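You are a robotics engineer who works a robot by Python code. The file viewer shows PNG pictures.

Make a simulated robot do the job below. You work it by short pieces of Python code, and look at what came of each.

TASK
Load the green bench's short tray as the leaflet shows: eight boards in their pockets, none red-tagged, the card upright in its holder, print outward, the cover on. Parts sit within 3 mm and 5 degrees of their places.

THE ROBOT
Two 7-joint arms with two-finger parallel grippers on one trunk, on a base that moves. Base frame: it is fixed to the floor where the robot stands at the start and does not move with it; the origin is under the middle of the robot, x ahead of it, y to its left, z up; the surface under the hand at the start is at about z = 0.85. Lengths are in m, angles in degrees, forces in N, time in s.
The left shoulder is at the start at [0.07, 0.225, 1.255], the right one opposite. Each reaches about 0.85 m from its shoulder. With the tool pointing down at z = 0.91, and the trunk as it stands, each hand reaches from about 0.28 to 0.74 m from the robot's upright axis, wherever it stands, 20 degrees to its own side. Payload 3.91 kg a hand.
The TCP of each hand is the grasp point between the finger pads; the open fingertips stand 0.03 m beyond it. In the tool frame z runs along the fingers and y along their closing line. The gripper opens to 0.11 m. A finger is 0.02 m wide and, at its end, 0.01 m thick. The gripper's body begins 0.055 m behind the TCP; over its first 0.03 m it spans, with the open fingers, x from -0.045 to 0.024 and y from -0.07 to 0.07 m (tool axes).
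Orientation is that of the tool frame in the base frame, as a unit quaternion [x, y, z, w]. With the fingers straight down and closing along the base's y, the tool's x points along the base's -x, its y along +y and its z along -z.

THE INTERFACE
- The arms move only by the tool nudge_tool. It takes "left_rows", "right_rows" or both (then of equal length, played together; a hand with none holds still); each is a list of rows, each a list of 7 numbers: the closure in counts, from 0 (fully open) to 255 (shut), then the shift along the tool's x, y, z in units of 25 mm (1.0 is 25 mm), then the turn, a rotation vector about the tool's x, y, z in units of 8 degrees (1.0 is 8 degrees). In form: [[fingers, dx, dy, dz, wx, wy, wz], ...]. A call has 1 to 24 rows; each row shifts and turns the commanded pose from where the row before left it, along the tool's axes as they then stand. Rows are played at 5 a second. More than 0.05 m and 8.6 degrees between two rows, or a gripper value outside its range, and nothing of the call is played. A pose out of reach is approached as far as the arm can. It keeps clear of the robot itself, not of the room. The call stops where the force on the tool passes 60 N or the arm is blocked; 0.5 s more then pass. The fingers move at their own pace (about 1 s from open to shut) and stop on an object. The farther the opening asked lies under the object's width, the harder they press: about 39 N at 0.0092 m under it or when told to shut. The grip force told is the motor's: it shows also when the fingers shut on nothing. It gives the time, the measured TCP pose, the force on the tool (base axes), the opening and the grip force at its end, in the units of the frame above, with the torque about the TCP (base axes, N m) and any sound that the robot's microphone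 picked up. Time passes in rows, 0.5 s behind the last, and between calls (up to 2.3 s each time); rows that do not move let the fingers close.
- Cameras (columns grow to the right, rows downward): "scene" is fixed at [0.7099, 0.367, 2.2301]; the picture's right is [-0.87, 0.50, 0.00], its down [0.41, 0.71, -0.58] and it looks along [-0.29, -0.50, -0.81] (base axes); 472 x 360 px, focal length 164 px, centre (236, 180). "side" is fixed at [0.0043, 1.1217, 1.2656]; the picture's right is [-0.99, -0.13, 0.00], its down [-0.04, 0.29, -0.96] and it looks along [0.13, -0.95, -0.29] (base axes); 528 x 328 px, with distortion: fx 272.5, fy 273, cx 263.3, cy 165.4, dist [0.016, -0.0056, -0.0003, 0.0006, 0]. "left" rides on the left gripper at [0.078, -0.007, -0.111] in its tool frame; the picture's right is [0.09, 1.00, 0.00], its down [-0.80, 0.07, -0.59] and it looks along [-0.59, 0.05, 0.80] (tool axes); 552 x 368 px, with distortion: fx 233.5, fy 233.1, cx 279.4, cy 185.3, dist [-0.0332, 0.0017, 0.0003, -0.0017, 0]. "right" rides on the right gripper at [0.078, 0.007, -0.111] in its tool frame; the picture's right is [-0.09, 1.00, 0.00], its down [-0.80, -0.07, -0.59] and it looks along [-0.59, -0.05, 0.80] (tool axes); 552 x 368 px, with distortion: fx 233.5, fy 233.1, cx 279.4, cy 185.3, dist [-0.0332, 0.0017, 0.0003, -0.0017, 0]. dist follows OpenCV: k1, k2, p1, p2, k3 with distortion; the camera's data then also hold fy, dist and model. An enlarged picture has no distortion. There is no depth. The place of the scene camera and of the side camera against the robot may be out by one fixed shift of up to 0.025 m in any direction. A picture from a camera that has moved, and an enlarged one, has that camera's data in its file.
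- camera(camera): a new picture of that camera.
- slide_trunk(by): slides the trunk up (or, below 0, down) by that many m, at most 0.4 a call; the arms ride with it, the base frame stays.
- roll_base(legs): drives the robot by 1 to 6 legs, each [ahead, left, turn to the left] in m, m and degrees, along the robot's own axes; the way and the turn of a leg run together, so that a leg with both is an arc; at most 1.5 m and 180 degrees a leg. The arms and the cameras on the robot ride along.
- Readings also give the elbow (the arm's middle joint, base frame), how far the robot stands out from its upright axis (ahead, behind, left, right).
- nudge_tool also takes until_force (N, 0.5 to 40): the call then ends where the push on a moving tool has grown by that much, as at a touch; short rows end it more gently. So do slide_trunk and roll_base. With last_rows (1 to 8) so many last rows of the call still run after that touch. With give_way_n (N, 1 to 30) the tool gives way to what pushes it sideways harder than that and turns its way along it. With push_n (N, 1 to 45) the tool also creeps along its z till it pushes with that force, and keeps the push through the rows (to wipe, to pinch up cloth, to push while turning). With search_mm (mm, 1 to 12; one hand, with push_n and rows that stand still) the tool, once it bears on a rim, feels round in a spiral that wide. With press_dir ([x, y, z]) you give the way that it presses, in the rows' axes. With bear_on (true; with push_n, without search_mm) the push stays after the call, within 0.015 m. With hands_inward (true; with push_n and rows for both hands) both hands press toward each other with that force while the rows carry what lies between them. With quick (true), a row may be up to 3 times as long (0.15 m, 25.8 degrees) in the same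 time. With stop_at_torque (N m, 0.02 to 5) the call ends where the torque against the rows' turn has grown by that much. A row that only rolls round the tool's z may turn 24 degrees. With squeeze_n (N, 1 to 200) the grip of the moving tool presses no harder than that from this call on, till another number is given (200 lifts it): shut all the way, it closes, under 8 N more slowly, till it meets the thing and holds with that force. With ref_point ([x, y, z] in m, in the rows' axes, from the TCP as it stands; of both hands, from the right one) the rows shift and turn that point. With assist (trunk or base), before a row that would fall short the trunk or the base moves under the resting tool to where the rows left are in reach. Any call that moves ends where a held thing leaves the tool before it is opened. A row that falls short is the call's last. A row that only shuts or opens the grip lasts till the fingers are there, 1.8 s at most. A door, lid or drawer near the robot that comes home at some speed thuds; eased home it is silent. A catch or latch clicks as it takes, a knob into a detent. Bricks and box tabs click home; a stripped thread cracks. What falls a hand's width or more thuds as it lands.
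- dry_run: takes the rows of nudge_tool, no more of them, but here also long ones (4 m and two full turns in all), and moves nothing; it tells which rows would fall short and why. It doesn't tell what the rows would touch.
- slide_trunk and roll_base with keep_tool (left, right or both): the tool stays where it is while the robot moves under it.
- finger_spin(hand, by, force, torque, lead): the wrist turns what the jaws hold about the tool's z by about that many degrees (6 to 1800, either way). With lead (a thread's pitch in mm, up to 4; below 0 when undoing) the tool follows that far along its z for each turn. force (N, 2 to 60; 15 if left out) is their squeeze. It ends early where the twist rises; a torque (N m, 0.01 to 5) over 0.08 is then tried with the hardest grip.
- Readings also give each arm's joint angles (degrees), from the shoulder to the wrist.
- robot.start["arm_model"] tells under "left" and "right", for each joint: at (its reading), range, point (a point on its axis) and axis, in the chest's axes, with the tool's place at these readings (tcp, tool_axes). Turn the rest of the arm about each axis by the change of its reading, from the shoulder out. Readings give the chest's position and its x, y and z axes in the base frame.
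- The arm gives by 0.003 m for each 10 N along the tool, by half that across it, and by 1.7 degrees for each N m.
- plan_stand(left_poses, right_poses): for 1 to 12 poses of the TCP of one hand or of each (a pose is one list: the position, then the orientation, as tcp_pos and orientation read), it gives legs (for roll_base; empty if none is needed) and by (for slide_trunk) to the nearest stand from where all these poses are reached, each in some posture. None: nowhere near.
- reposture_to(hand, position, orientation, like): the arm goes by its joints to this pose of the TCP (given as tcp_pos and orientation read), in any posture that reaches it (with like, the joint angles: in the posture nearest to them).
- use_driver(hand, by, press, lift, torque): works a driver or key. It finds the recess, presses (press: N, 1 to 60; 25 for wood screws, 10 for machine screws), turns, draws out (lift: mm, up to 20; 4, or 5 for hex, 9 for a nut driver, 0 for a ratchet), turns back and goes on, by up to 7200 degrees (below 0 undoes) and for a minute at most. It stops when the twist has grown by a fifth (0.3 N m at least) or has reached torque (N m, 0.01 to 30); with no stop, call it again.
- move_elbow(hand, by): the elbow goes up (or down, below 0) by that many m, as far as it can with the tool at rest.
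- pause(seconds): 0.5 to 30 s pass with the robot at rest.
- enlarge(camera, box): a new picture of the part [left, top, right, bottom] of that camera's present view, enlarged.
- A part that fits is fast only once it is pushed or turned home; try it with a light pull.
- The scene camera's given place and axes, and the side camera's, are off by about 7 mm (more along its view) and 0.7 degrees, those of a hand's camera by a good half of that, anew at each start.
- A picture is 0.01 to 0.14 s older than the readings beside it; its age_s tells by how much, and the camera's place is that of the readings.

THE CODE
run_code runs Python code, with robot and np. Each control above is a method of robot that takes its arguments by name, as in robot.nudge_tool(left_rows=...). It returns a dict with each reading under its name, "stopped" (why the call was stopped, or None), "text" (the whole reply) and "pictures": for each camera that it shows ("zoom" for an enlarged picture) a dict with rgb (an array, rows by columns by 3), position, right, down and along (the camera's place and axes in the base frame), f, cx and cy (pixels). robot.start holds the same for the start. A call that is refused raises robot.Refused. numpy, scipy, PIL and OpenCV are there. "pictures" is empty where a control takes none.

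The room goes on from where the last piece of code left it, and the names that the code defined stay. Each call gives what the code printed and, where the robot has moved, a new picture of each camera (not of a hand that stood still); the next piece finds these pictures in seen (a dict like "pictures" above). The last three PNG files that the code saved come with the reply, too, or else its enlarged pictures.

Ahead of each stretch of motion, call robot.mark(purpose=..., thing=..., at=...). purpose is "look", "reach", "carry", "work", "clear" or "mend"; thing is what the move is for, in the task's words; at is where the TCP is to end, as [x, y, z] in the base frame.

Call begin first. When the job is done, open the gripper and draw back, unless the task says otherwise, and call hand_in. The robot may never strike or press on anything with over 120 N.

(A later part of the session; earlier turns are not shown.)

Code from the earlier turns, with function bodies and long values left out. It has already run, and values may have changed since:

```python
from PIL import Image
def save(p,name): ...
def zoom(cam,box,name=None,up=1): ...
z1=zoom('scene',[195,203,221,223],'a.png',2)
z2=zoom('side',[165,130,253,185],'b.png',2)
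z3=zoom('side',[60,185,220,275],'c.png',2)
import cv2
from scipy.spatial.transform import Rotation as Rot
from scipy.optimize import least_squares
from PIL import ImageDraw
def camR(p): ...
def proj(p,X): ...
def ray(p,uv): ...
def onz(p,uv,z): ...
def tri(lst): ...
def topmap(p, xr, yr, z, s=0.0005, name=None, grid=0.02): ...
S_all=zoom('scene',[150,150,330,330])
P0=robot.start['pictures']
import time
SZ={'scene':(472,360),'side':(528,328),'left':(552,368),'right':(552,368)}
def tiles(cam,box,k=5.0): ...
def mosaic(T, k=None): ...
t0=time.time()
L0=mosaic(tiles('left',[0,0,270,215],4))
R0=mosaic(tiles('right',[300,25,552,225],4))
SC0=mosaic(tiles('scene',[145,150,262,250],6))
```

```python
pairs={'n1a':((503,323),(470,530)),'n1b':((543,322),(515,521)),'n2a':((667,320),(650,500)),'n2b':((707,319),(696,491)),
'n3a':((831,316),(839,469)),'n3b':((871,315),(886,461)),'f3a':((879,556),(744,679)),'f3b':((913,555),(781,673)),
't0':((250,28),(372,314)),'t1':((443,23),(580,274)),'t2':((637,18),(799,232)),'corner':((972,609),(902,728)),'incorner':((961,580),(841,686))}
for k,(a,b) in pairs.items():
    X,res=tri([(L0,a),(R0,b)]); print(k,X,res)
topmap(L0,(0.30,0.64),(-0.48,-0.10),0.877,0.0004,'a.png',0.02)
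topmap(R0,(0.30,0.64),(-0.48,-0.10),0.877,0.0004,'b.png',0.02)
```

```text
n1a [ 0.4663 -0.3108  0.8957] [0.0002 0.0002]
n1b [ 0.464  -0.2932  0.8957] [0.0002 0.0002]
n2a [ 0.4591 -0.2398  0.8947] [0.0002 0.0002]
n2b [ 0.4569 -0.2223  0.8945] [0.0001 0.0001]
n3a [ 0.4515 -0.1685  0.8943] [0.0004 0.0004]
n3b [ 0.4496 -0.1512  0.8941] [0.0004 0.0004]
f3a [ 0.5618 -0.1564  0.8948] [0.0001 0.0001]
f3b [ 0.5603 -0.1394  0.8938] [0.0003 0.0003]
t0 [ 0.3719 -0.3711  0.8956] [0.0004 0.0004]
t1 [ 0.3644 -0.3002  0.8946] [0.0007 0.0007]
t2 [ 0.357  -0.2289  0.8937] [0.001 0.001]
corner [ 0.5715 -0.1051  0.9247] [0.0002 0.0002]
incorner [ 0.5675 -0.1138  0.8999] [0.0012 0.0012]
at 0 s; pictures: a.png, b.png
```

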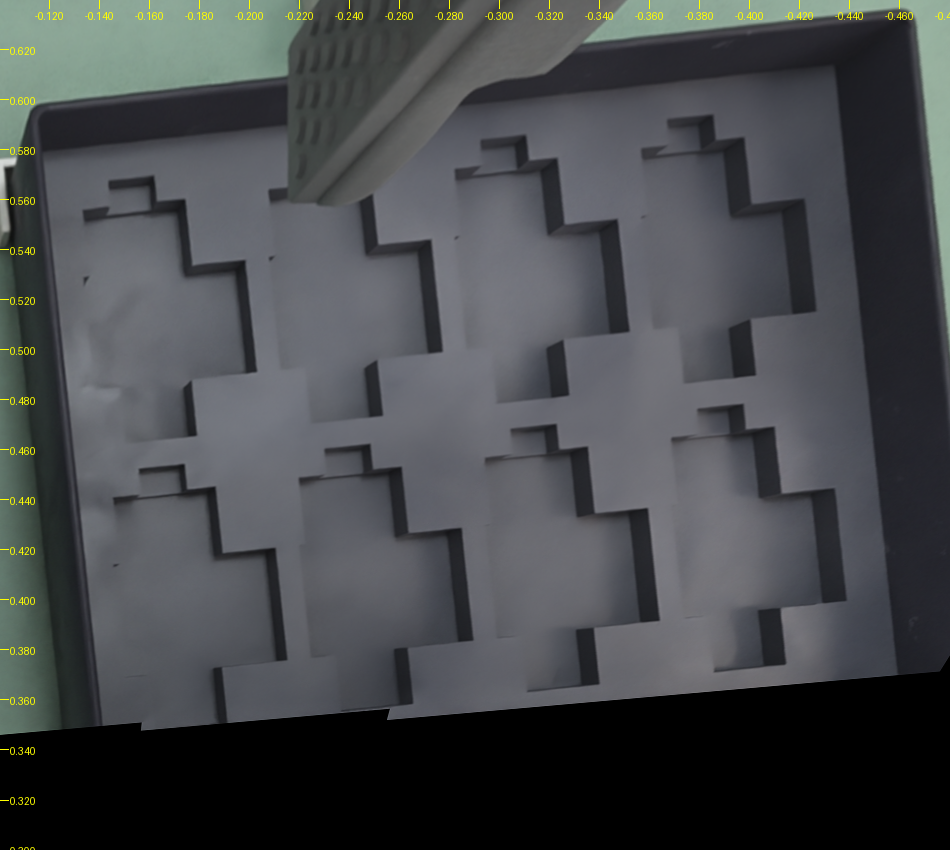

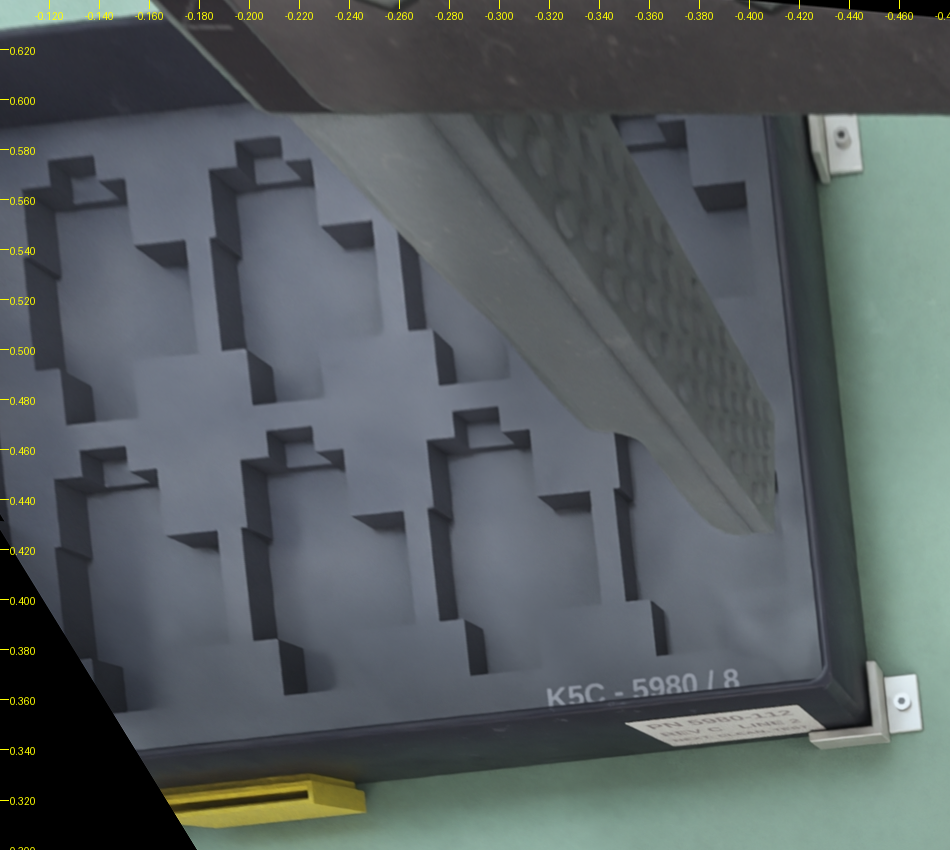

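```python
RB=zoom('right',[188,138,280,199],'a.png',2)
SD=mosaic(tiles('side',[160,130,255,195],6))
Image.fromarray(SD['rgb']).resize((SD['rgb'].shape[1]*2,SD['rgb'].shape[0]*2),Image.BICUBIC).save('b.png')
LB=zoom('left',[0,120,130,215],'c.png',2)
print(SD['rgb'].shape, SD['f'], RB['f'], LB['f'])
```

```text
(386, 569, 3) 1631.1 1394.8 871.7
at 0 s; pictures: a.png, b.png, c.png
```

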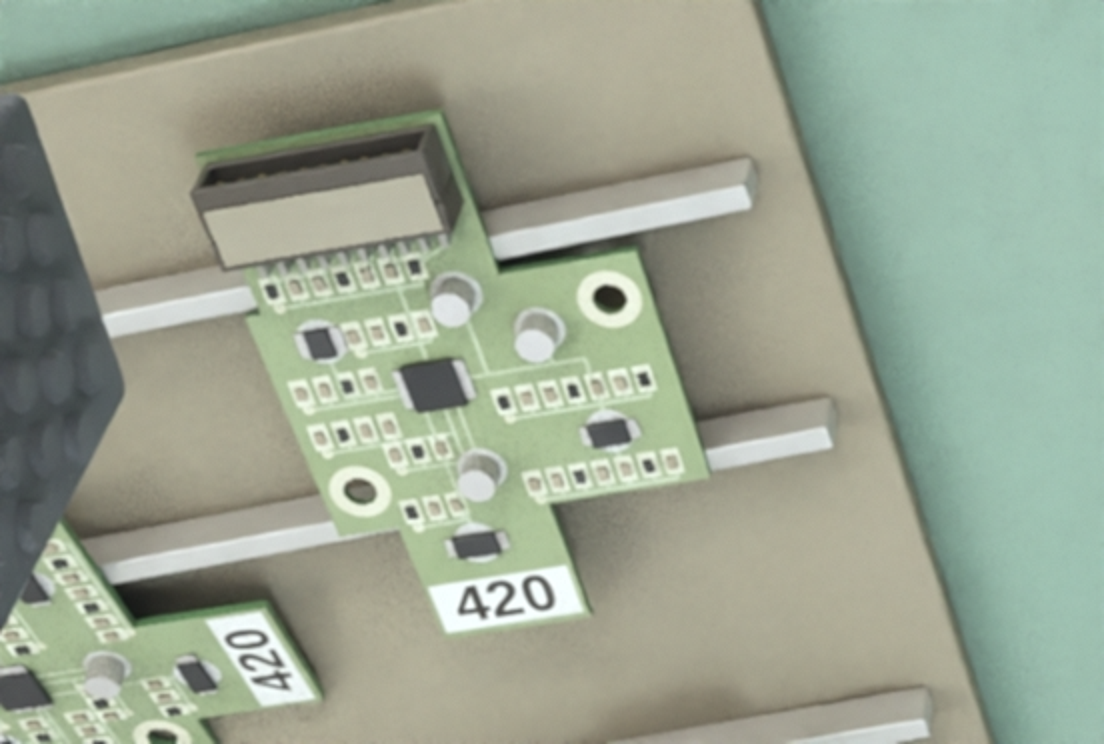

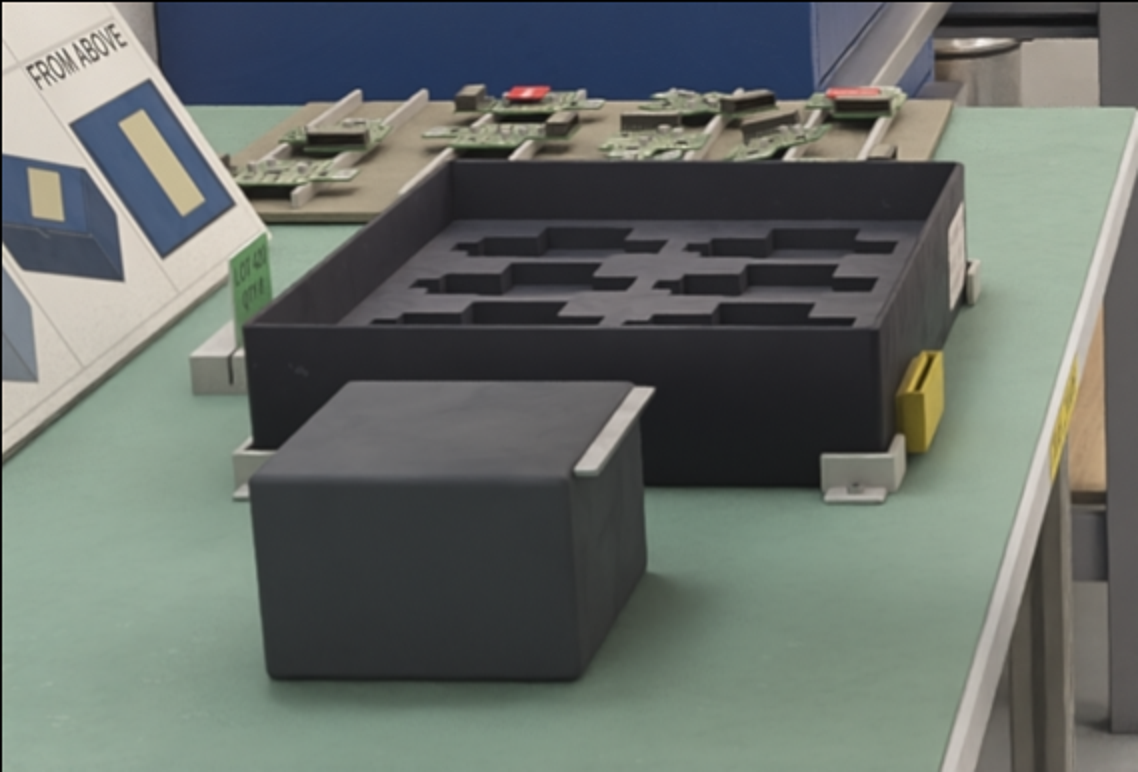

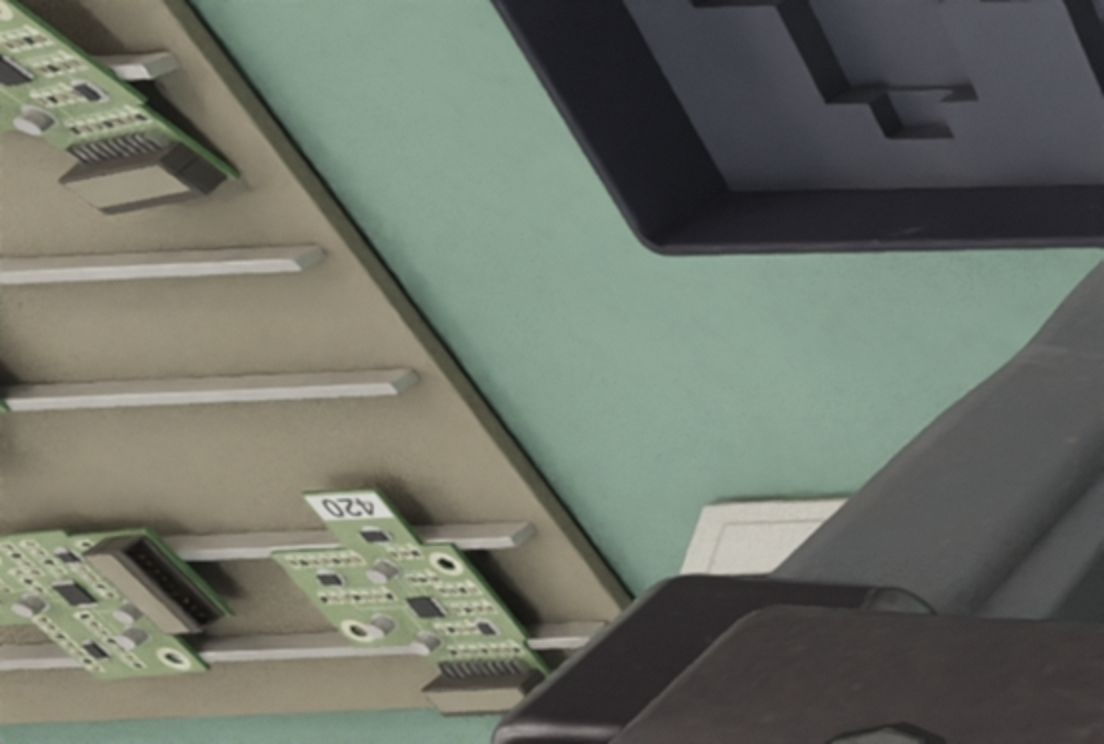

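```python
def pose(r,h): return np.array(r[h+'_tcp_pos'],float),Rot.from_quat(r[h+'_orientation'])
def overlay(p,pts,name,up=2,lines=None,col=(255,0,0)):
    I=Image.fromarray(np.asarray(p['rgb']).astype(np.uint8)); I=I.resize((int(I.width*up),int(I.height*up)),Image.BICUBIC); D=ImageDraw.Draw(I)
    for X in pts:
        u,v=(proj(p,X)+0.5)*up-0.5; D.ellipse([u-2,v-2,u+2,v+2],outline=col)
    for L in (lines or []):
        uv=(proj(p,np.array(L))+0.5)*up-0.5; D.line([tuple(q) for q in uv],fill=col,width=1)
    I.save(name)
st=robot.start
t,R=pose(st,'right')
FR1=zoom('right',[130,125,222,186]); FR2=zoom('right',[335,115,427,176])
def fingerlines(t,R,w):
    L=[]
    for s in (-1,1):
        L.append([t+R.apply([x,s*y,z]) for x,y,z in [(0.01,w/2,0.0),(0.01,w/2,0.03),(-0.01,w/2,0.03),(-0.01,w/2,0.0)]])
        L.append([t+R.apply([x,s*y,z]) for x,y,z in [(0.01,w/2,0.03),(0.01,w/2+0.01,0.03),(0.01,w/2+0.01,0.0)]])
    return L
overlay(FR1,[],'a.png',2,fingerlines(t,R,0.11)); overlay(FR2,[],'b.png',2,fingerlines(t,R,0.11))
FS=zoom('side',[170,60,230,110],'c.png',2)
print(R.inv().apply(FR1['position']-t), R.inv().apply(camR(FR1)))
```

```text
[ 0.0793  0.0078 -0.1115] [[-0.0884  0.9961  0.0002]
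 [-0.8005 -0.071  -0.5951]
 [-0.5927 -0.0529  0.8037]]
at 0 s; pictures: a.png, b.png, c.png
```

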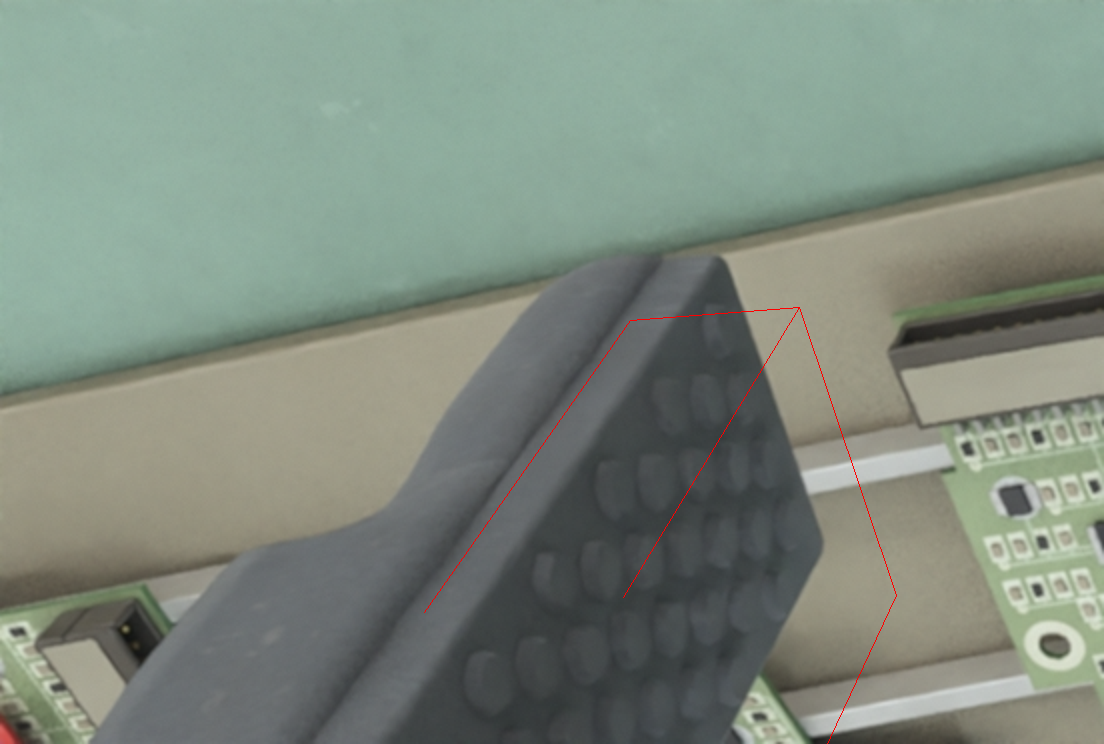

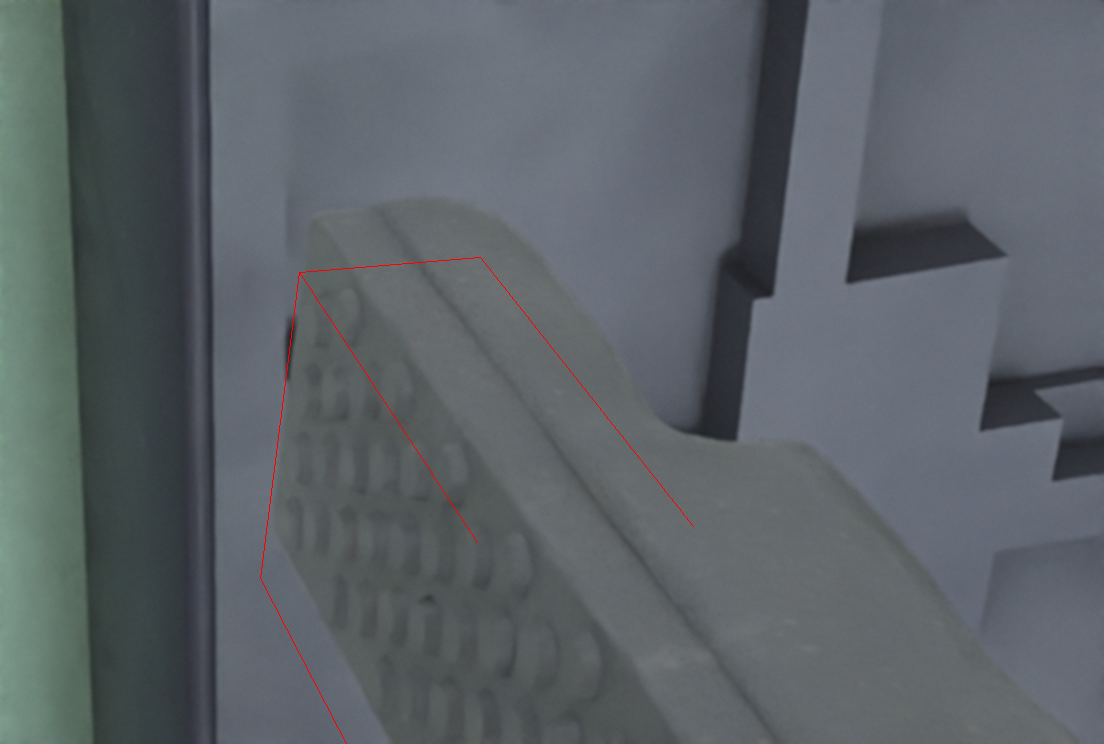

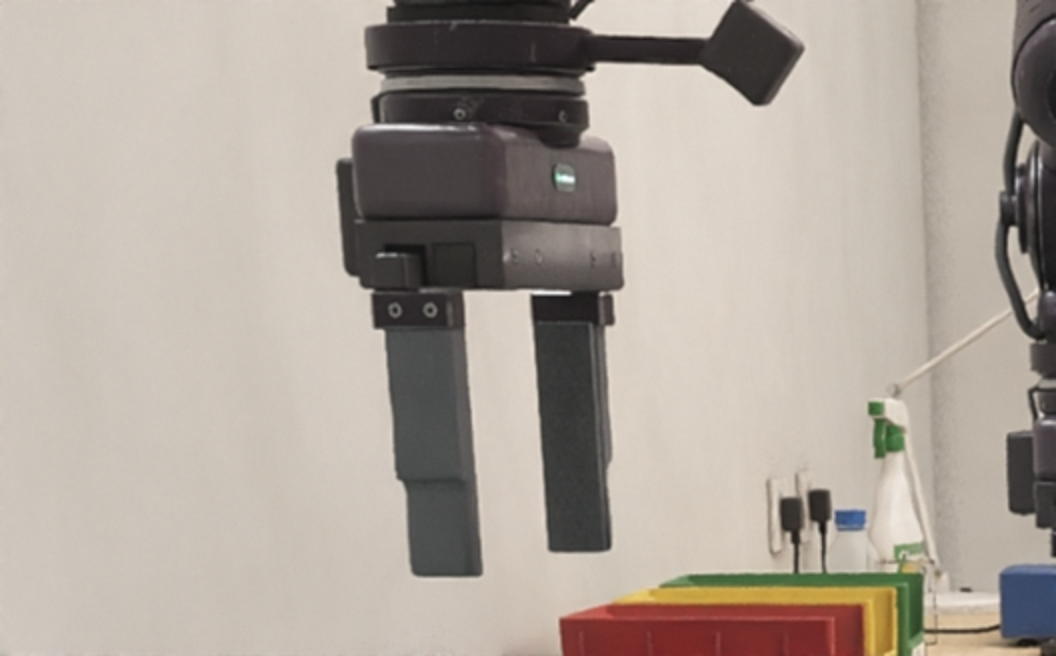

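```python
def crop(p,box,up=3,name=None):
    x0,y0,x1,y1=box
    q=dict(p); im=Image.fromarray(np.asarray(p['rgb'])[y0:y1,x0:x1].astype(np.uint8)); im=im.resize((int(im.width*up),int(im.height*up)),Image.BICUBIC)
    q['rgb']=np.asarray(im); q['f']=p['f']*up; q['cx']=(p['cx']-x0+0.5)*up-0.5; q['cy']=(p['cy']-y0+0.5)*up-0.5
    if 'fy' in p: q['fy']=p['fy']*up
    if name: im.save(name)
    return q
SCa=crop(SC0,(90,50,420,300),3.3,'a.png')
SCb=crop(SC0,(320,180,680,570),2.6,'b.png')
RBall=mosaic(tiles('right',[30,85,290,225],4)); save(RBall,'c.png')
```

```text
at 0 s; pictures: a.png, b.png, c.png
```

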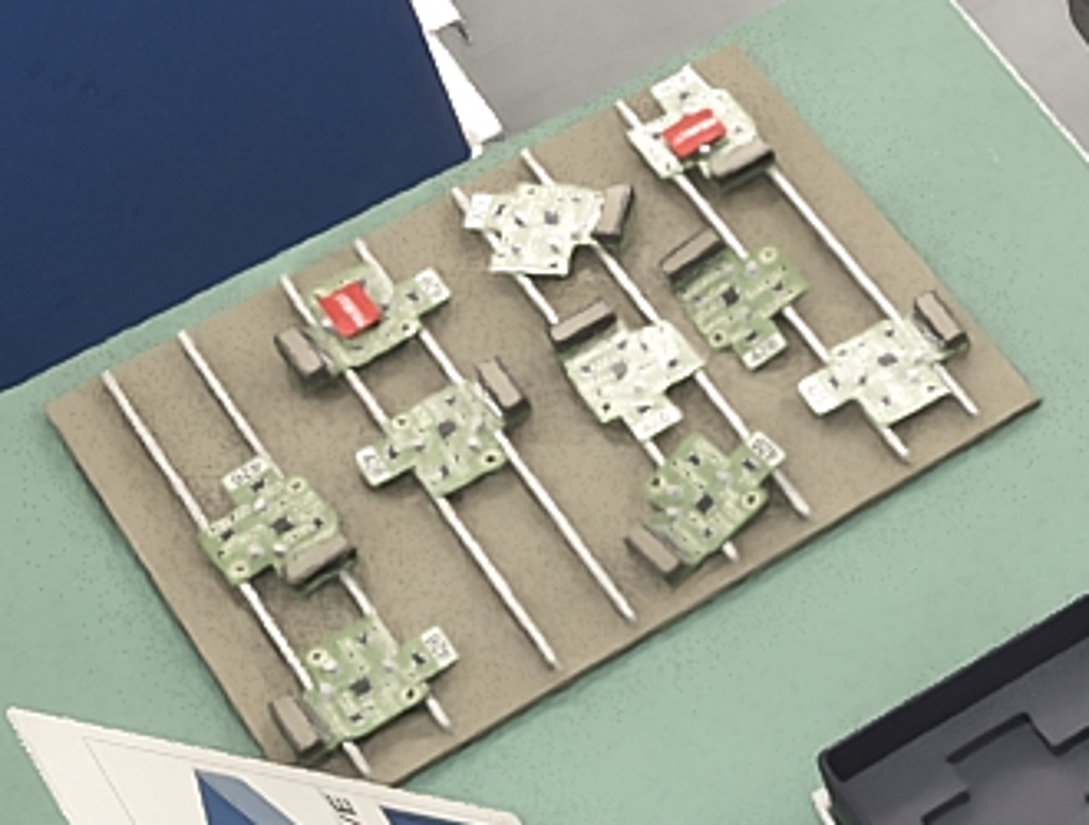

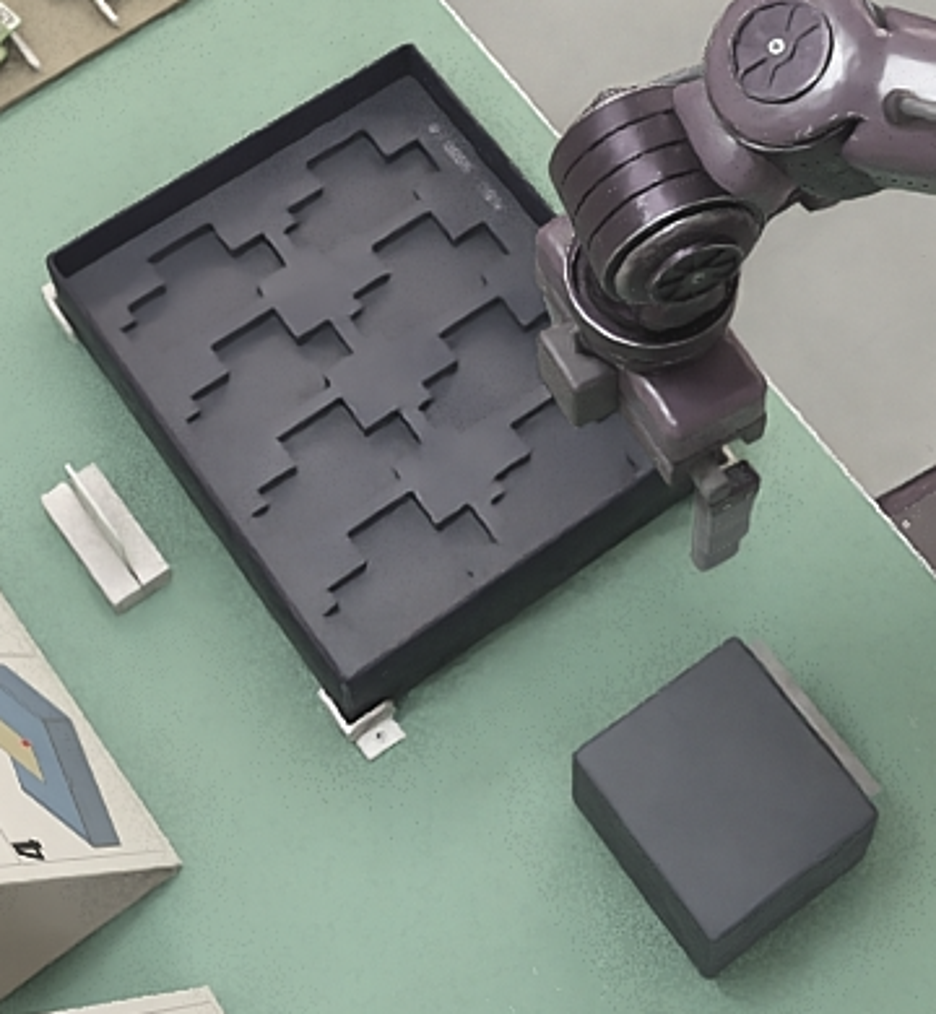

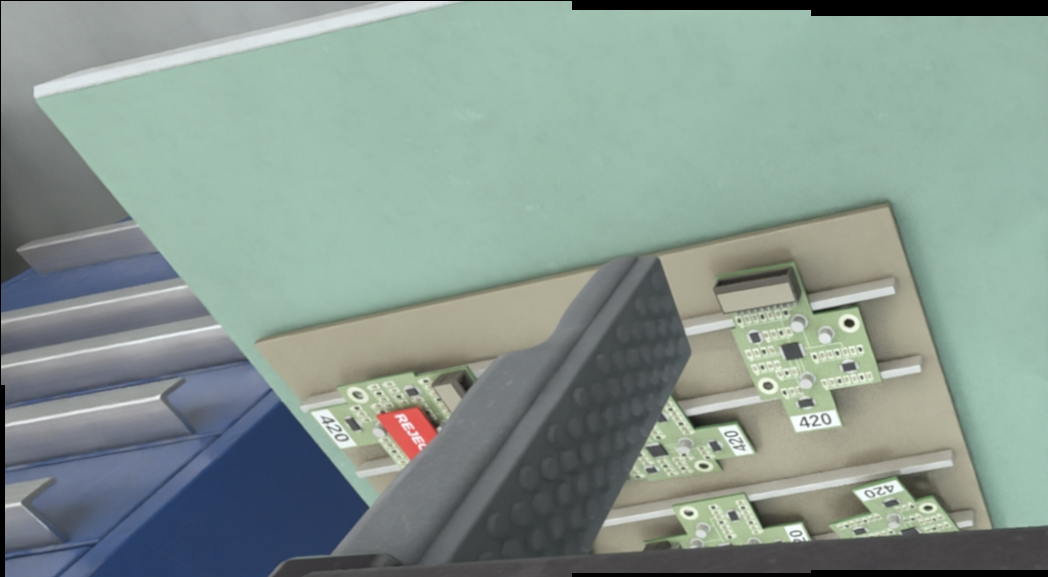

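```python
SD2=crop(SD,(0,0,569,386),2)
def corr(p,e):
    # e: 3 rot (camera axes, rad), 3 shift (camera axes, m)
    q=dict(p); C=camR(p); U,_,Vt=np.linalg.svd(C); C=U@Vt
    q['position']=np.asarray(p['position'])+e[3:6]@C
    C2=Rot.from_rotvec(e[:3]).as_matrix().T@C
    q['right'],q['down'],q['along']=C2
    return q
Lraw=P0['left']
obs=[]
def ob(name,cam,p,uv,s=1.5): obs.append((name,cam,p,np.array(uv,float),s))
for k,(a,b) in pairs.items():
    if k!='incorner': ob(k,'left',L0,a); ob(k,'right',R0,b)
ob('corner','scene',SCb,(342,679),3);ob('corner','side',SD2,(245,325),2)
ob('C2','left',L0,(338,622),3);ob('C2','scene',SCb,(49,258),3);ob('C2','side',SD2,(451,161),2)
ob('C3','right',R0,(192,300),3);ob('C3','scene',SCb,(409,45),3);ob('C3','side',SD2,(963,162),2)
ob('f3a','scene',SCb,(324,613),3)
ob('screw','scene',SCb,(381,736),2);ob('screw','left',L0,(1014,542))
ob('m1','scene',SCa,(1041,401),3);ob('m1','right',RBall,(889,207))
ob('m2','scene',SCa,(738,44),3);ob('m2','right',RBall,(256,343));ob('m2','side',SD2,(952,100),2)
ob('m3','scene',SCa,(46,402),3);ob('m3','side',SD2,(306,103),2)
ob('r1','scene',SCa,(975,409),4);ob('r1','right',RBall,(895,290),2)
ob('r2','scene',SCa,(906,455),4);ob('r2','right',RBall,(920,367),2)
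ob('r3','scene',SCa,(806,513),4);ob('r3','right',RBall,(952,461),2)
ob('r5','scene',SCa,(632,615),4);ob('r5','left',L0,(163,628),2)
ob('r6','scene',SCa,(554,663),4);ob('r6','left',L0,(210,691),2)
ob('h','scene',SCa,(410,694),2);ob('h','left',L0,(235,781))
ob('h2','scene',SCa,(716,337),2);ob('h2','right',RBall,(704,466))
ob('bc','scene',SC0,(365,34),1.5);ob('bc','right',RBall,(36,98),2)
for n,a,b,c in [('b1',(708,942),(251,480),(364,106)),('b2',(573,762),(347,381),(292,107)),('b3',(733,637),(633,382),(292,32))]:
    ob(n,'scene',SCb,a,4);ob(n,'side',SD2,b,4);ob(n,'left',Lraw,c,1.2)
FR1b=crop(FR1,(0,0,552,368),2);FR2b=crop(FR2,(0,0,552,368),2)
tR,RR=pose(st,'right'); tL,RL=pose(st,'left')
fixed=[('right',FR1b,(724,252),tR+RR.apply([0.01,-0.055,0.03]),12),('right',FR1b,(824,548),tR+RR.apply([-0.01,-0.055,0.03]),12),
       ('right',FR2b,(310,208),tR+RR.apply([0.01,0.055,0.03]),12),('right',FR2b,(272,525),tR+RR.apply([-0.01,0.055,0.03]),12),
       ('left',L0,(773,527),tL+RL.apply([0.01,-0.055,0.03]),5),('left',L0,(790,634),tL+RL.apply([-0.01,-0.055,0.03]),5)]
cams=['left','right','scene','side']; names=sorted(set(o[0] for o in obs))
X0=np.array([tri([(o[2],o[3]) for o in obs if o[0]==n])[0] for n in names])
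sig={'left':(0.005,0.003),'right':(0.005,0.003),'scene':(0.01,0.016),'side':(0.01,0.016)}
def resid(v):
    E={c:v[6*i:6*i+6] for i,c in enumerate(cams)}; X=v[24:].reshape(-1,3); r=[]
    for n,c,p,uv,s in obs: r.extend((proj(corr(p,E[c]),X[names.index(n)])-uv)/s)
    for c,p,uv,Xf,s in fixed: r.extend((proj(corr(p,E[c]),Xf)-uv)/s)
    for c in cams: r.extend(E[c][:3]/sig[c][0]); r.extend(E[c][3:]/sig[c][1])
    return np.array(r)
sol=least_squares(resid,np.r_[np.zeros(24),X0.ravel()],loss='soft_l1',x_scale=0.01)
E={c:sol.x[6*i:6*i+6] for i,c in enumerate(cams)}; XX=dict(zip(names,sol.x[24:].reshape(-1,3)))
for c in cams: print(c,np.degrees(E[c][:3]),E[c][3:]*1000)
for n in names: print(n,XX[n])
print(np.round(sol.fun,1))
```

```text
left [-0.0196  0.3494  0.2237] [ 2.609   3.8296 10.3377]
right [-0.1428  0.0479 -0.0881] [1.6638 1.8841 6.3298]
scene [-0.6116  0.3005 -0.1526] [-2.2191  6.7311  1.6454]
side [-0.0238 -0.2656  0.4699] [-1.6717  2.2413 19.4935]
C2 [ 0.6136 -0.4117  0.9169]
C3 [ 0.3609 -0.4417  0.9149]
b1 [0.4836 0.1118 0.9234]
b2 [ 0.4968 -0.0036  0.9238]
b3 [ 0.3909 -0.0179  0.9229]
bc [ 0.3546 -0.9209  0.8485]
corner [ 0.5803 -0.0989  0.9181]
f3a [ 0.5708 -0.1502  0.8874]
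f3b [ 0.5695 -0.133   0.8863]
h [ 0.7686 -0.5726  0.8665]
h2 [ 0.5584 -0.7048  0.8582]
m1 [ 0.4278 -0.5873  0.8546]
m2 [ 0.4693 -0.894   0.8546]
m3 [ 0.875  -0.8378  0.857 ]
n1a [ 0.4758 -0.3054  0.8861]
n1b [ 0.4734 -0.2875  0.8862]
n2a [ 0.4681 -0.2338  0.8859]
n2b [ 0.4658 -0.2162  0.8859]
n3a [ 0.4602 -0.1622  0.8861]
n3b [ 0.4582 -0.1448  0.886 ]
r1 [ 0.4611 -0.5891  0.8669]
r2 [ 0.5037 -0.5843  0.8637]
r3 [ 0.5616 -0.5765  0.8635]
r5 [ 0.66   -0.5618  0.8632]
r6 [ 0.702  -0.5573  0.863 ]
screw [ 0.5702 -0.0841  0.8573]
t0 [ 0.3806 -0.3665  0.8846]
t1 [ 0.3728 -0.2948  0.8846]
t2 [ 0.365  -0.223   0.8845]
[-0.1  0.4  0.1 -0.4  0.1 -0.3 -0.   0.3 -0.   0.   0.  -0.   0.2 -0.5 -0.1  0.5  0.  -0.1 -0.   0.1  0.1 -0.2 -0.   0.2 -0.3  0.1  0.3 -0.4 -0.1  0.4  0.1
 -0.4 -0.   0.1  0.  -0.1 -0.   0.1  0.  -0.1 -0.1  0.2  0.  -0.2 -0.1 -0.4 -0.1  0.4  0.5  1.1 -0.  -0.2 -0.3 -0.9  0.2 -0.1 -0.9 -0.  -0.  -0.1  0.3 -0.4
 -0.3  0.1 -1.1  0.5 -0.3 -0.2  0.2 -0.1 -0.3 -0.2  0.1 -0.1  0.2 -0.2  0.   0.1  0.   0.2 -0.4  0.7  0.6 -0.2  0.5  0.3 -0.2  0.2 -0.2 -0.1  0.1 -0.1 -0.
 -0.   0.  -0.  -0.   0.7 -0.2 -0.   0.  -0.4  0.2  0.   0.  -0.5  0.3  0.   0.4  0.6 -0.4  0.3 -0.1 -0.5  0.1 -0.   0.7  0.4  0.  -0.1 -0.7  0.2 -0.4 -1.5
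  0.3  0.4  1.6  0.7 -0.4 -0.5  0.8  0.1  0.7  0.7  0.2 -0.4  0.7  0.2 -0.1 -0.1 -0.5  0.4 -0.  -0.3  0.1  0.7 -0.1  1.2  0.8  0.9  1.3  3.4 -0.5  0.2 -0.3
  0.6  0.6  2.1 -1.1  0.5 -0.3 -0.1  0.4  0.1 -0.  -0.5  0.8 -0.1  0.1  1.2]
at 0 s; pictures: none, as the robot has not moved
```

```python
SCa_c=corr(SCa,E['scene']); SCb_c=corr(SCb,E['scene']); SD2c=corr(SD2,E['side'])
bd={'A':((938,318),(812,397)),'B':((692,253),(762,355)),'C':((582,320),(655,420)),'D':((616,212),(478,210)),
    'E':((654,552),(765,448)),'F':((502,385),(372,468)),'G':((318,560),(243,475)),'H':((297,725),(440,645))}
rough={}
for k,(c,tb) in bd.items():
    a=onz(SCa_c,np.array(c),0.876); b=onz(SCa_c,np.array(tb),0.866)
    yaw=np.degrees(np.arctan2(*(a-b)[[1,0]])); rough[k]=(a,yaw); print(k,a,round(yaw))
# card
c1,res=tri([(SCb_c,(68,466)),(SD2c,(268,232))]); c2,res2=tri([(SCb_c,(111,529)),(SD2c,(231,262))]); print('card',c1,res,c2,res2)
print('holder',tri([(corr(R0,E['right']),(831,95)),(SD2c,(943,352))]))
CV=zoom('scene',[230,245,300,318]); CVc=corr(CV,E['scene']); save(CV,'a.png')
topmap(corr(S_all,E['scene']),(0.1,0.9),(-1.0,0.7),0.85,0.0015,'b.png',0.1)
sd=zoom('side',[200,130,380,328],'c.png',2)
```

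```text
A [ 0.4558 -0.6463  0.876 ] -175
B [ 0.5506 -0.7495  0.876 ] -84
C [ 0.6166 -0.7365  0.876 ] -82
D [ 0.5752 -0.7953  0.876 ] 143
E [ 0.6371 -0.5835  0.876 ] 28
F [ 0.667  -0.7174  0.876 ] -173
G [ 0.7823 -0.6611  0.876 ] 103
H [ 0.8207 -0.5757  0.876 ] 12
card [ 0.6559 -0.2895  0.9088] [0.0007 0.0007] [ 0.6516 -0.2433  0.9067] [0.0009 0.0009]
holder (array([ 0.3239, -0.2281,  0.8782]), array([0.0003, 0.0003]))
at 0 s; pictures: a.png, b.png, c.png
```

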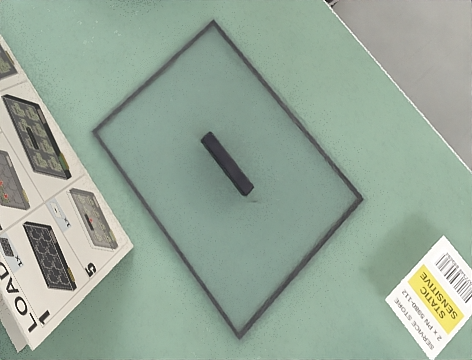

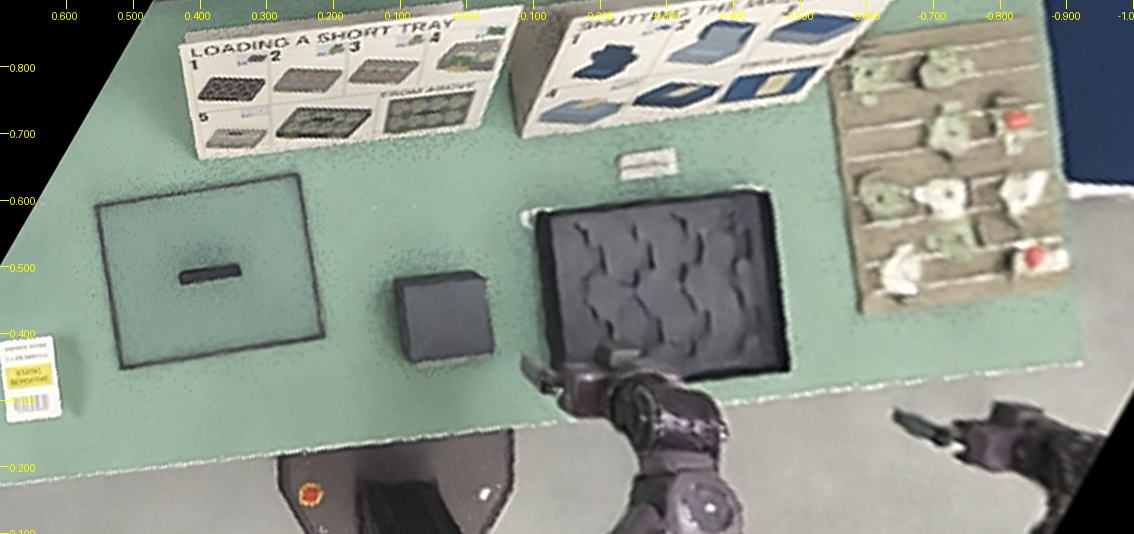

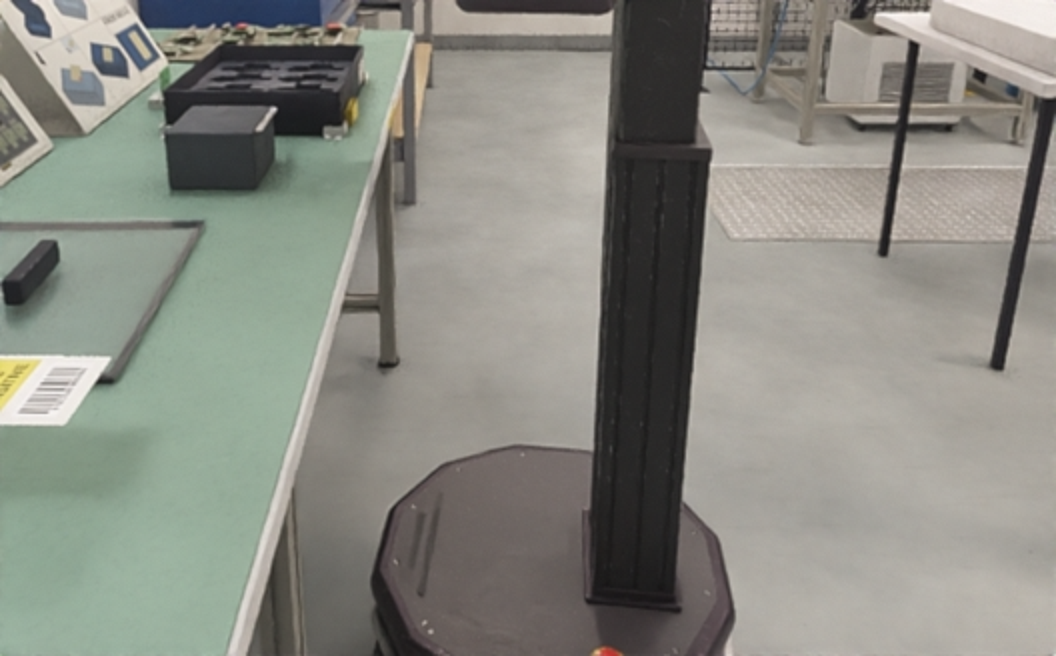

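```python
sdc=corr(crop(sd,(0,0,528,328),2),E['side'])
print('far leg foot',onz(sdc,np.array([389,365.]),0.0))
def onplane(p,uv,n,d):
    r=ray(p,np.array(uv,float)); o=np.asarray(p['position']); return o+r*((d-o@n)/(r@n))
ang=np.radians(6.4); nb=np.array([np.cos(ang),np.sin(ang),0]); d0=np.array([0.3546,-0.921,0])@nb
f=onz(sdc,np.array([389,365.]),0.0); print('inset',f@nb-d0)
for uv in [(283,560),(288,640)]: print('near leg',onplane(sdc,uv,nb,f@nb))
za=zoom('side',[110,100,198,180],'a.png',2)
zb=zoom('side',[160,230,300,328],'b.png',2)
zc=zoom('scene',[240,190,330,260],'c.png',2)
```

```text
far leg foot [ 0.42   -0.8685  0.    ]
inset 0.07086112097225039
near leg [0.2821 0.3608 0.5433]
near leg [0.2817 0.3644 0.4415]
at 0 s; pictures: a.png, b.png, c.png
```

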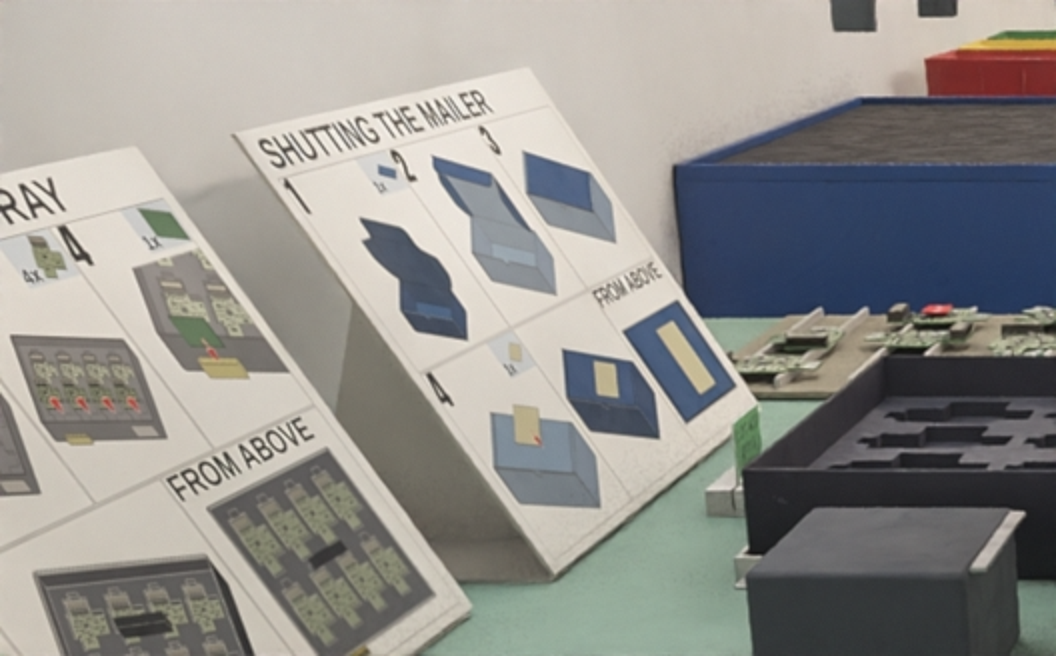

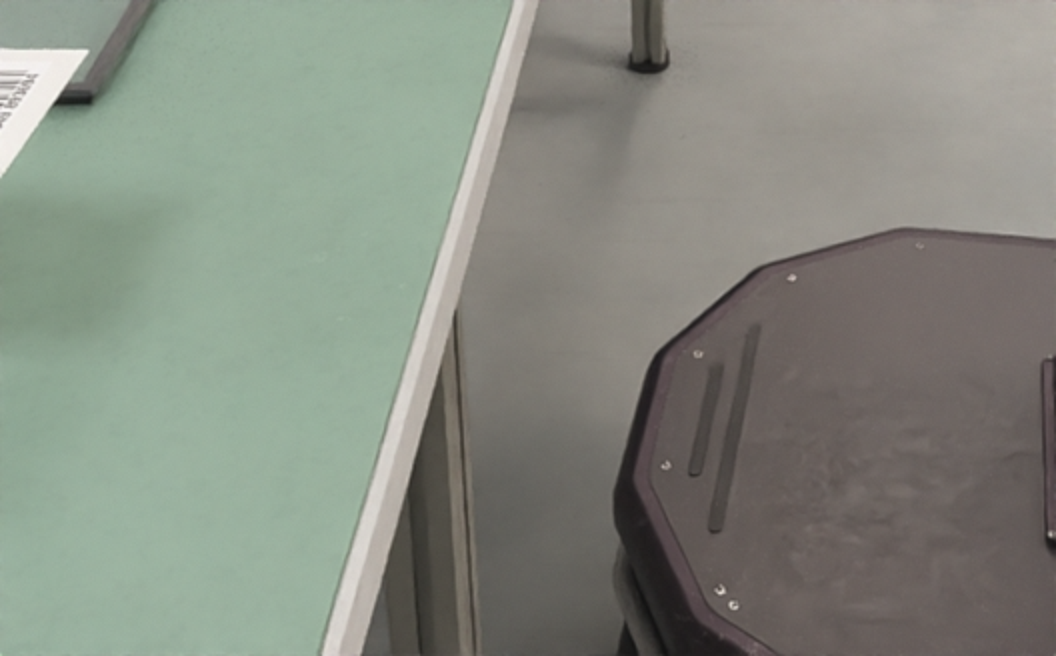

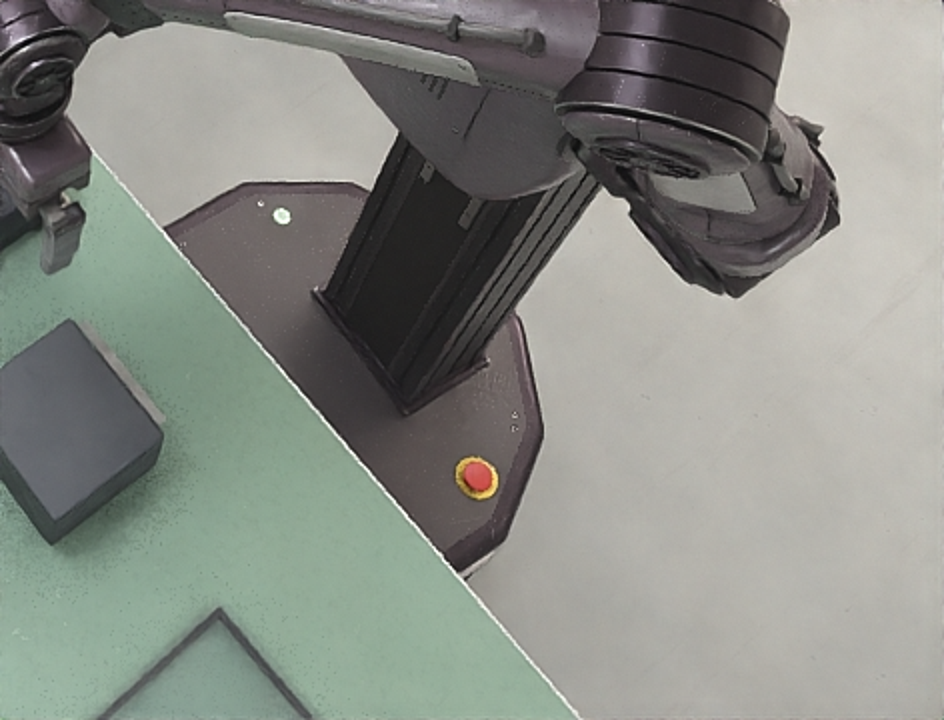

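```python
zac=corr(crop(za,(0,0,528,328),2),E['side']); SC0c=corr(SC0,E['scene'])
print('leaflet top right',tri([(zac,(528,68)),(SC0c,(93,265))]))
print('leaflet top left',tri([(zac,(236,133)),(SC0c,(245,526))]))
print('leaflet bottom left',tri([(zac,(556,574)),(SC0c,(389,514))]))
print('leaflet bottom right',onz(corr(L0,E['left']),np.array([368,750.]),0.853))
sraw=corr(P0['side'],E['side'])
for uv in [(268,131),(318,133),(270,60)]: print('chest',onplane(sraw,uv,np.array([0,1.,0]),0.1))
AM=st['arm_model']
def fk(h,q,chest=None):
    m=AM[h]; Rm=np.eye(3); tm=np.zeros(3); pts=[]
    for i in range(7):
        a=np.array(m['axis'][i]); a=a/np.linalg.norm(a); p=np.array(m['point'][i])
        pts.append(Rm@p+tm)
        Ri=Rot.from_rotvec(a*np.radians(q[i]-m['at'][i])).as_matrix()
        tm=tm+Rm@(p-Ri@p); Rm=Rm@Ri
    t=Rm@np.array(m['tcp'])+tm; Rt=Rm@np.array(m['tool_axes']).T; pts=np.array(pts)
    if chest is not None:
        cp,cR=chest; t=cp+cR@t; Rt=cR@Rt; pts=cp+pts@cR.T
    return t,Rt,pts
def chest_of(r): return np.array(r['chest position']),np.array(r['chest axes']).T
for h in ('left','right'):
    t,Rt,pts=fk(h,st[h+'_joint angles'],chest_of(st)); print(t,st[h+'_tcp_pos'],pts[3],st[h+'_elbow']); print(np.linalg.norm(np.diff(pts,axis=0),axis=1))
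def down(yaw): return Rot.from_euler('z',yaw,degrees=True)*Rot.from_quat([0,1,0,0])
def P7(p,R): return list(map(float,p))+list(map(float,R.as_quat()))
rp=[P7(rough[k][0]+[0,0,0.025],down(rough[k][1]+90)) for k in 'ADEGH']+[P7([0.555,-0.145,0.915],down(96)),P7([0.445,-0.16,0.915],down(96)),P7([0.47,-0.37,0.915],down(96)),P7([0.58,-0.36,1.0],down(96))]
lp=[P7([0.495,0.39,0.89],down(96)),P7([0.47,-0.27,0.97],down(96))]
print(robot.plan_stand(right_poses=rp)['text'])
print(robot.plan_stand(right_poses=rp,left_poses=lp)['text'])
```

```text
leaflet top right (array([ 0.8956, -0.4718,  1.1143]), array([0.0019, 0.0019]))
leaflet top left (array([ 0.8406, -0.0572,  1.1161]), array([0.0013, 0.0013]))
leaflet bottom left (array([ 0.6934, -0.074 ,  0.8571]), array([0.0016, 0.0016]))
leaflet bottom right [ 0.7474 -0.4927  0.853 ]
chest [0.13   0.1    1.0851]
chest [-0.0536  0.1     1.0802]
chest [0.1221 0.1    1.3317]
[ 0.4386 -0.0345  1.2098] [0.4422, -0.037, 1.2081] [0.2176 0.2006 1.516 ] [0.217, 0.1987, 1.5153]
[0.07   0.09   0.2109 0.2856 0.075  0.055 ]
[ 0.3441 -0.5289  1.111 ] [0.3475, -0.5327, 1.1083] [ 0.0579 -0.475   1.4212] [0.0601, -0.4755, 1.4203]
[0.07   0.0901 0.2109 0.2857 0.075  0.055 ]
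legs: [[0.225, -0.225, 0.0]]
by: 0.0
legs: [[0.225, -0.225, 0.0]]
by: 0.0
at 0 s; pictures: scene, side
```

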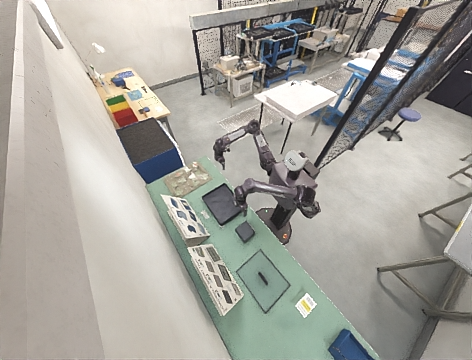

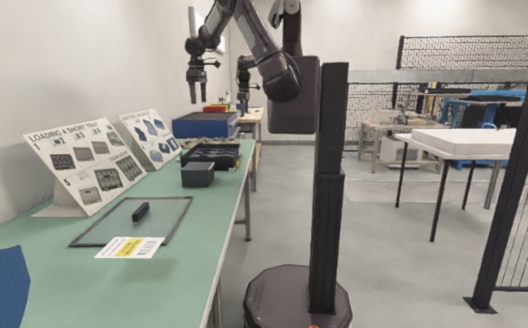

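```python
RBc=corr(crop(RB,(0,0,552,368),2),E['right'])
zb_=0.8665
out=[(197,156),(441,112),(498,270),(638,250),(709,479),(551,503),(592,614),(446,634),(401,529),(338,536),(247,318),(259,315)]
O=onz(RBc,np.array(out,float),zb_)
u=(O[0]+O[1])/2-(O[6]+O[7])/2
d1=O[3]-O[4]; d2=O[10]-O[9]; u=(d1/np.linalg.norm(d1)+d2/np.linalg.norm(d2)); u/=np.linalg.norm(u); v=np.cross([0,0,1],u)
print(np.degrees(np.arctan2(u[1],u[0])))
o=(O[0]+O[1])/2
print(np.round(np.c_[(O-o)@u,(O-o)@v]*1000,1))
for z in (0.874,0.876,0.878,0.880):
    Q=onz(RBc,np.array([(192,191),(419,149),(446,233),(221,268)],float),z); print(z,np.round(np.c_[(Q-o)@u,(Q-o)@v]*1000,1).tolist())
Q=onz(RBc,np.array([(208,165),(435,125),(463,207)],float),zb_); print('foot',np.round(np.c_[(Q-o)@u,(Q-o)@v]*1000,1).tolist())
Q=onz(RBc,np.array([(609,298),(360,491)],float),zb_); print('holes',np.round(np.c_[(Q-o)@u,(Q-o)@v]*1000,1).tolist())
L0c=corr(L0,E['left']); R0c=corr(R0,E['right'])
pk=[(443,23),(370,25),(398,98),(333,99),(391,230),(441,230),(470,298),(494,298),(503,323),(543,322),(559,296),(495,96)]
Pk=onz(L0c,np.array(pk,float),0.8858)
ut=np.array([np.cos(ang),np.sin(ang),0]); vt=np.cross([0,0,1],ut); o2=(Pk[6]+Pk[10])/2
print(np.round(np.c_[(Pk-o2)@ut,(Pk-o2)@vt]*1000,1))
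# depth of the pocket
for top,bot in [((333,99),(356,99)),((391,230),(406,225))]:
    a=onz(L0c,np.array(top,float),0.8858); r_=ray(L0c,np.array(bot,float)); oo=L0c['position']; s=((a-oo)[:2]@r_[:2])/(r_[:2]@r_[:2]); print('floor',oo+s*r_)
crop(L0,(320,10,580,350),3,'a.png'); crop(R0,(560,210,860,520),3,'b.png')
```

```text
-175.06816105282567
[[ -0.3  17.9]
 [  0.3 -17.9]
 [-25.4 -18.2]
 [-25.6 -38.9]
 [-66.1 -38.9]
 [-66.3 -13.9]
 [-88.  -14.2]
 [-87.8   9.7]
 [-67.   10.2]
 [-66.6  20.2]
 [-26.8  20.3]
 [-26.6  18.4]]
0.874 [[-1.9, 17.2], [-1.1, -15.8], [-14.4, -15.4], [-14.3, 17.6]]
0.876 [[-1.0, 16.3], [-0.2, -16.5], [-13.3, -16.1], [-13.3, 16.7]]
0.878 [[-0.0, 15.4], [0.8, -17.2], [-12.3, -16.8], [-12.2, 15.8]]
0.88 [[0.9, 14.5], [1.7, -17.9], [-11.3, -17.5], [-11.2, 14.9]]
foot [[-1.9, 16.9], [-1.5, -16.5], [-14.6, -16.3]]
holes [[-32.6, -32.6], [-59.1, 14.1]]
[[-90.9  13.3]
 [-91.  -13.9]
 [-69.3 -14.7]
 [-69.6 -39.7]
 [-26.  -40.1]
 [-25.5 -19.5]
 [ -0.1 -19.3]
 [  0.2  -9. ]
 [ 10.   -9.5]
 [ 10.    8.1]
 [  0.1  19.3]
 [-69.   22.8]]
floor [ 0.3998 -0.3444  0.8731]
floor [ 0.4425 -0.34    0.8755]
at 0 s; pictures: a.png, b.png
```

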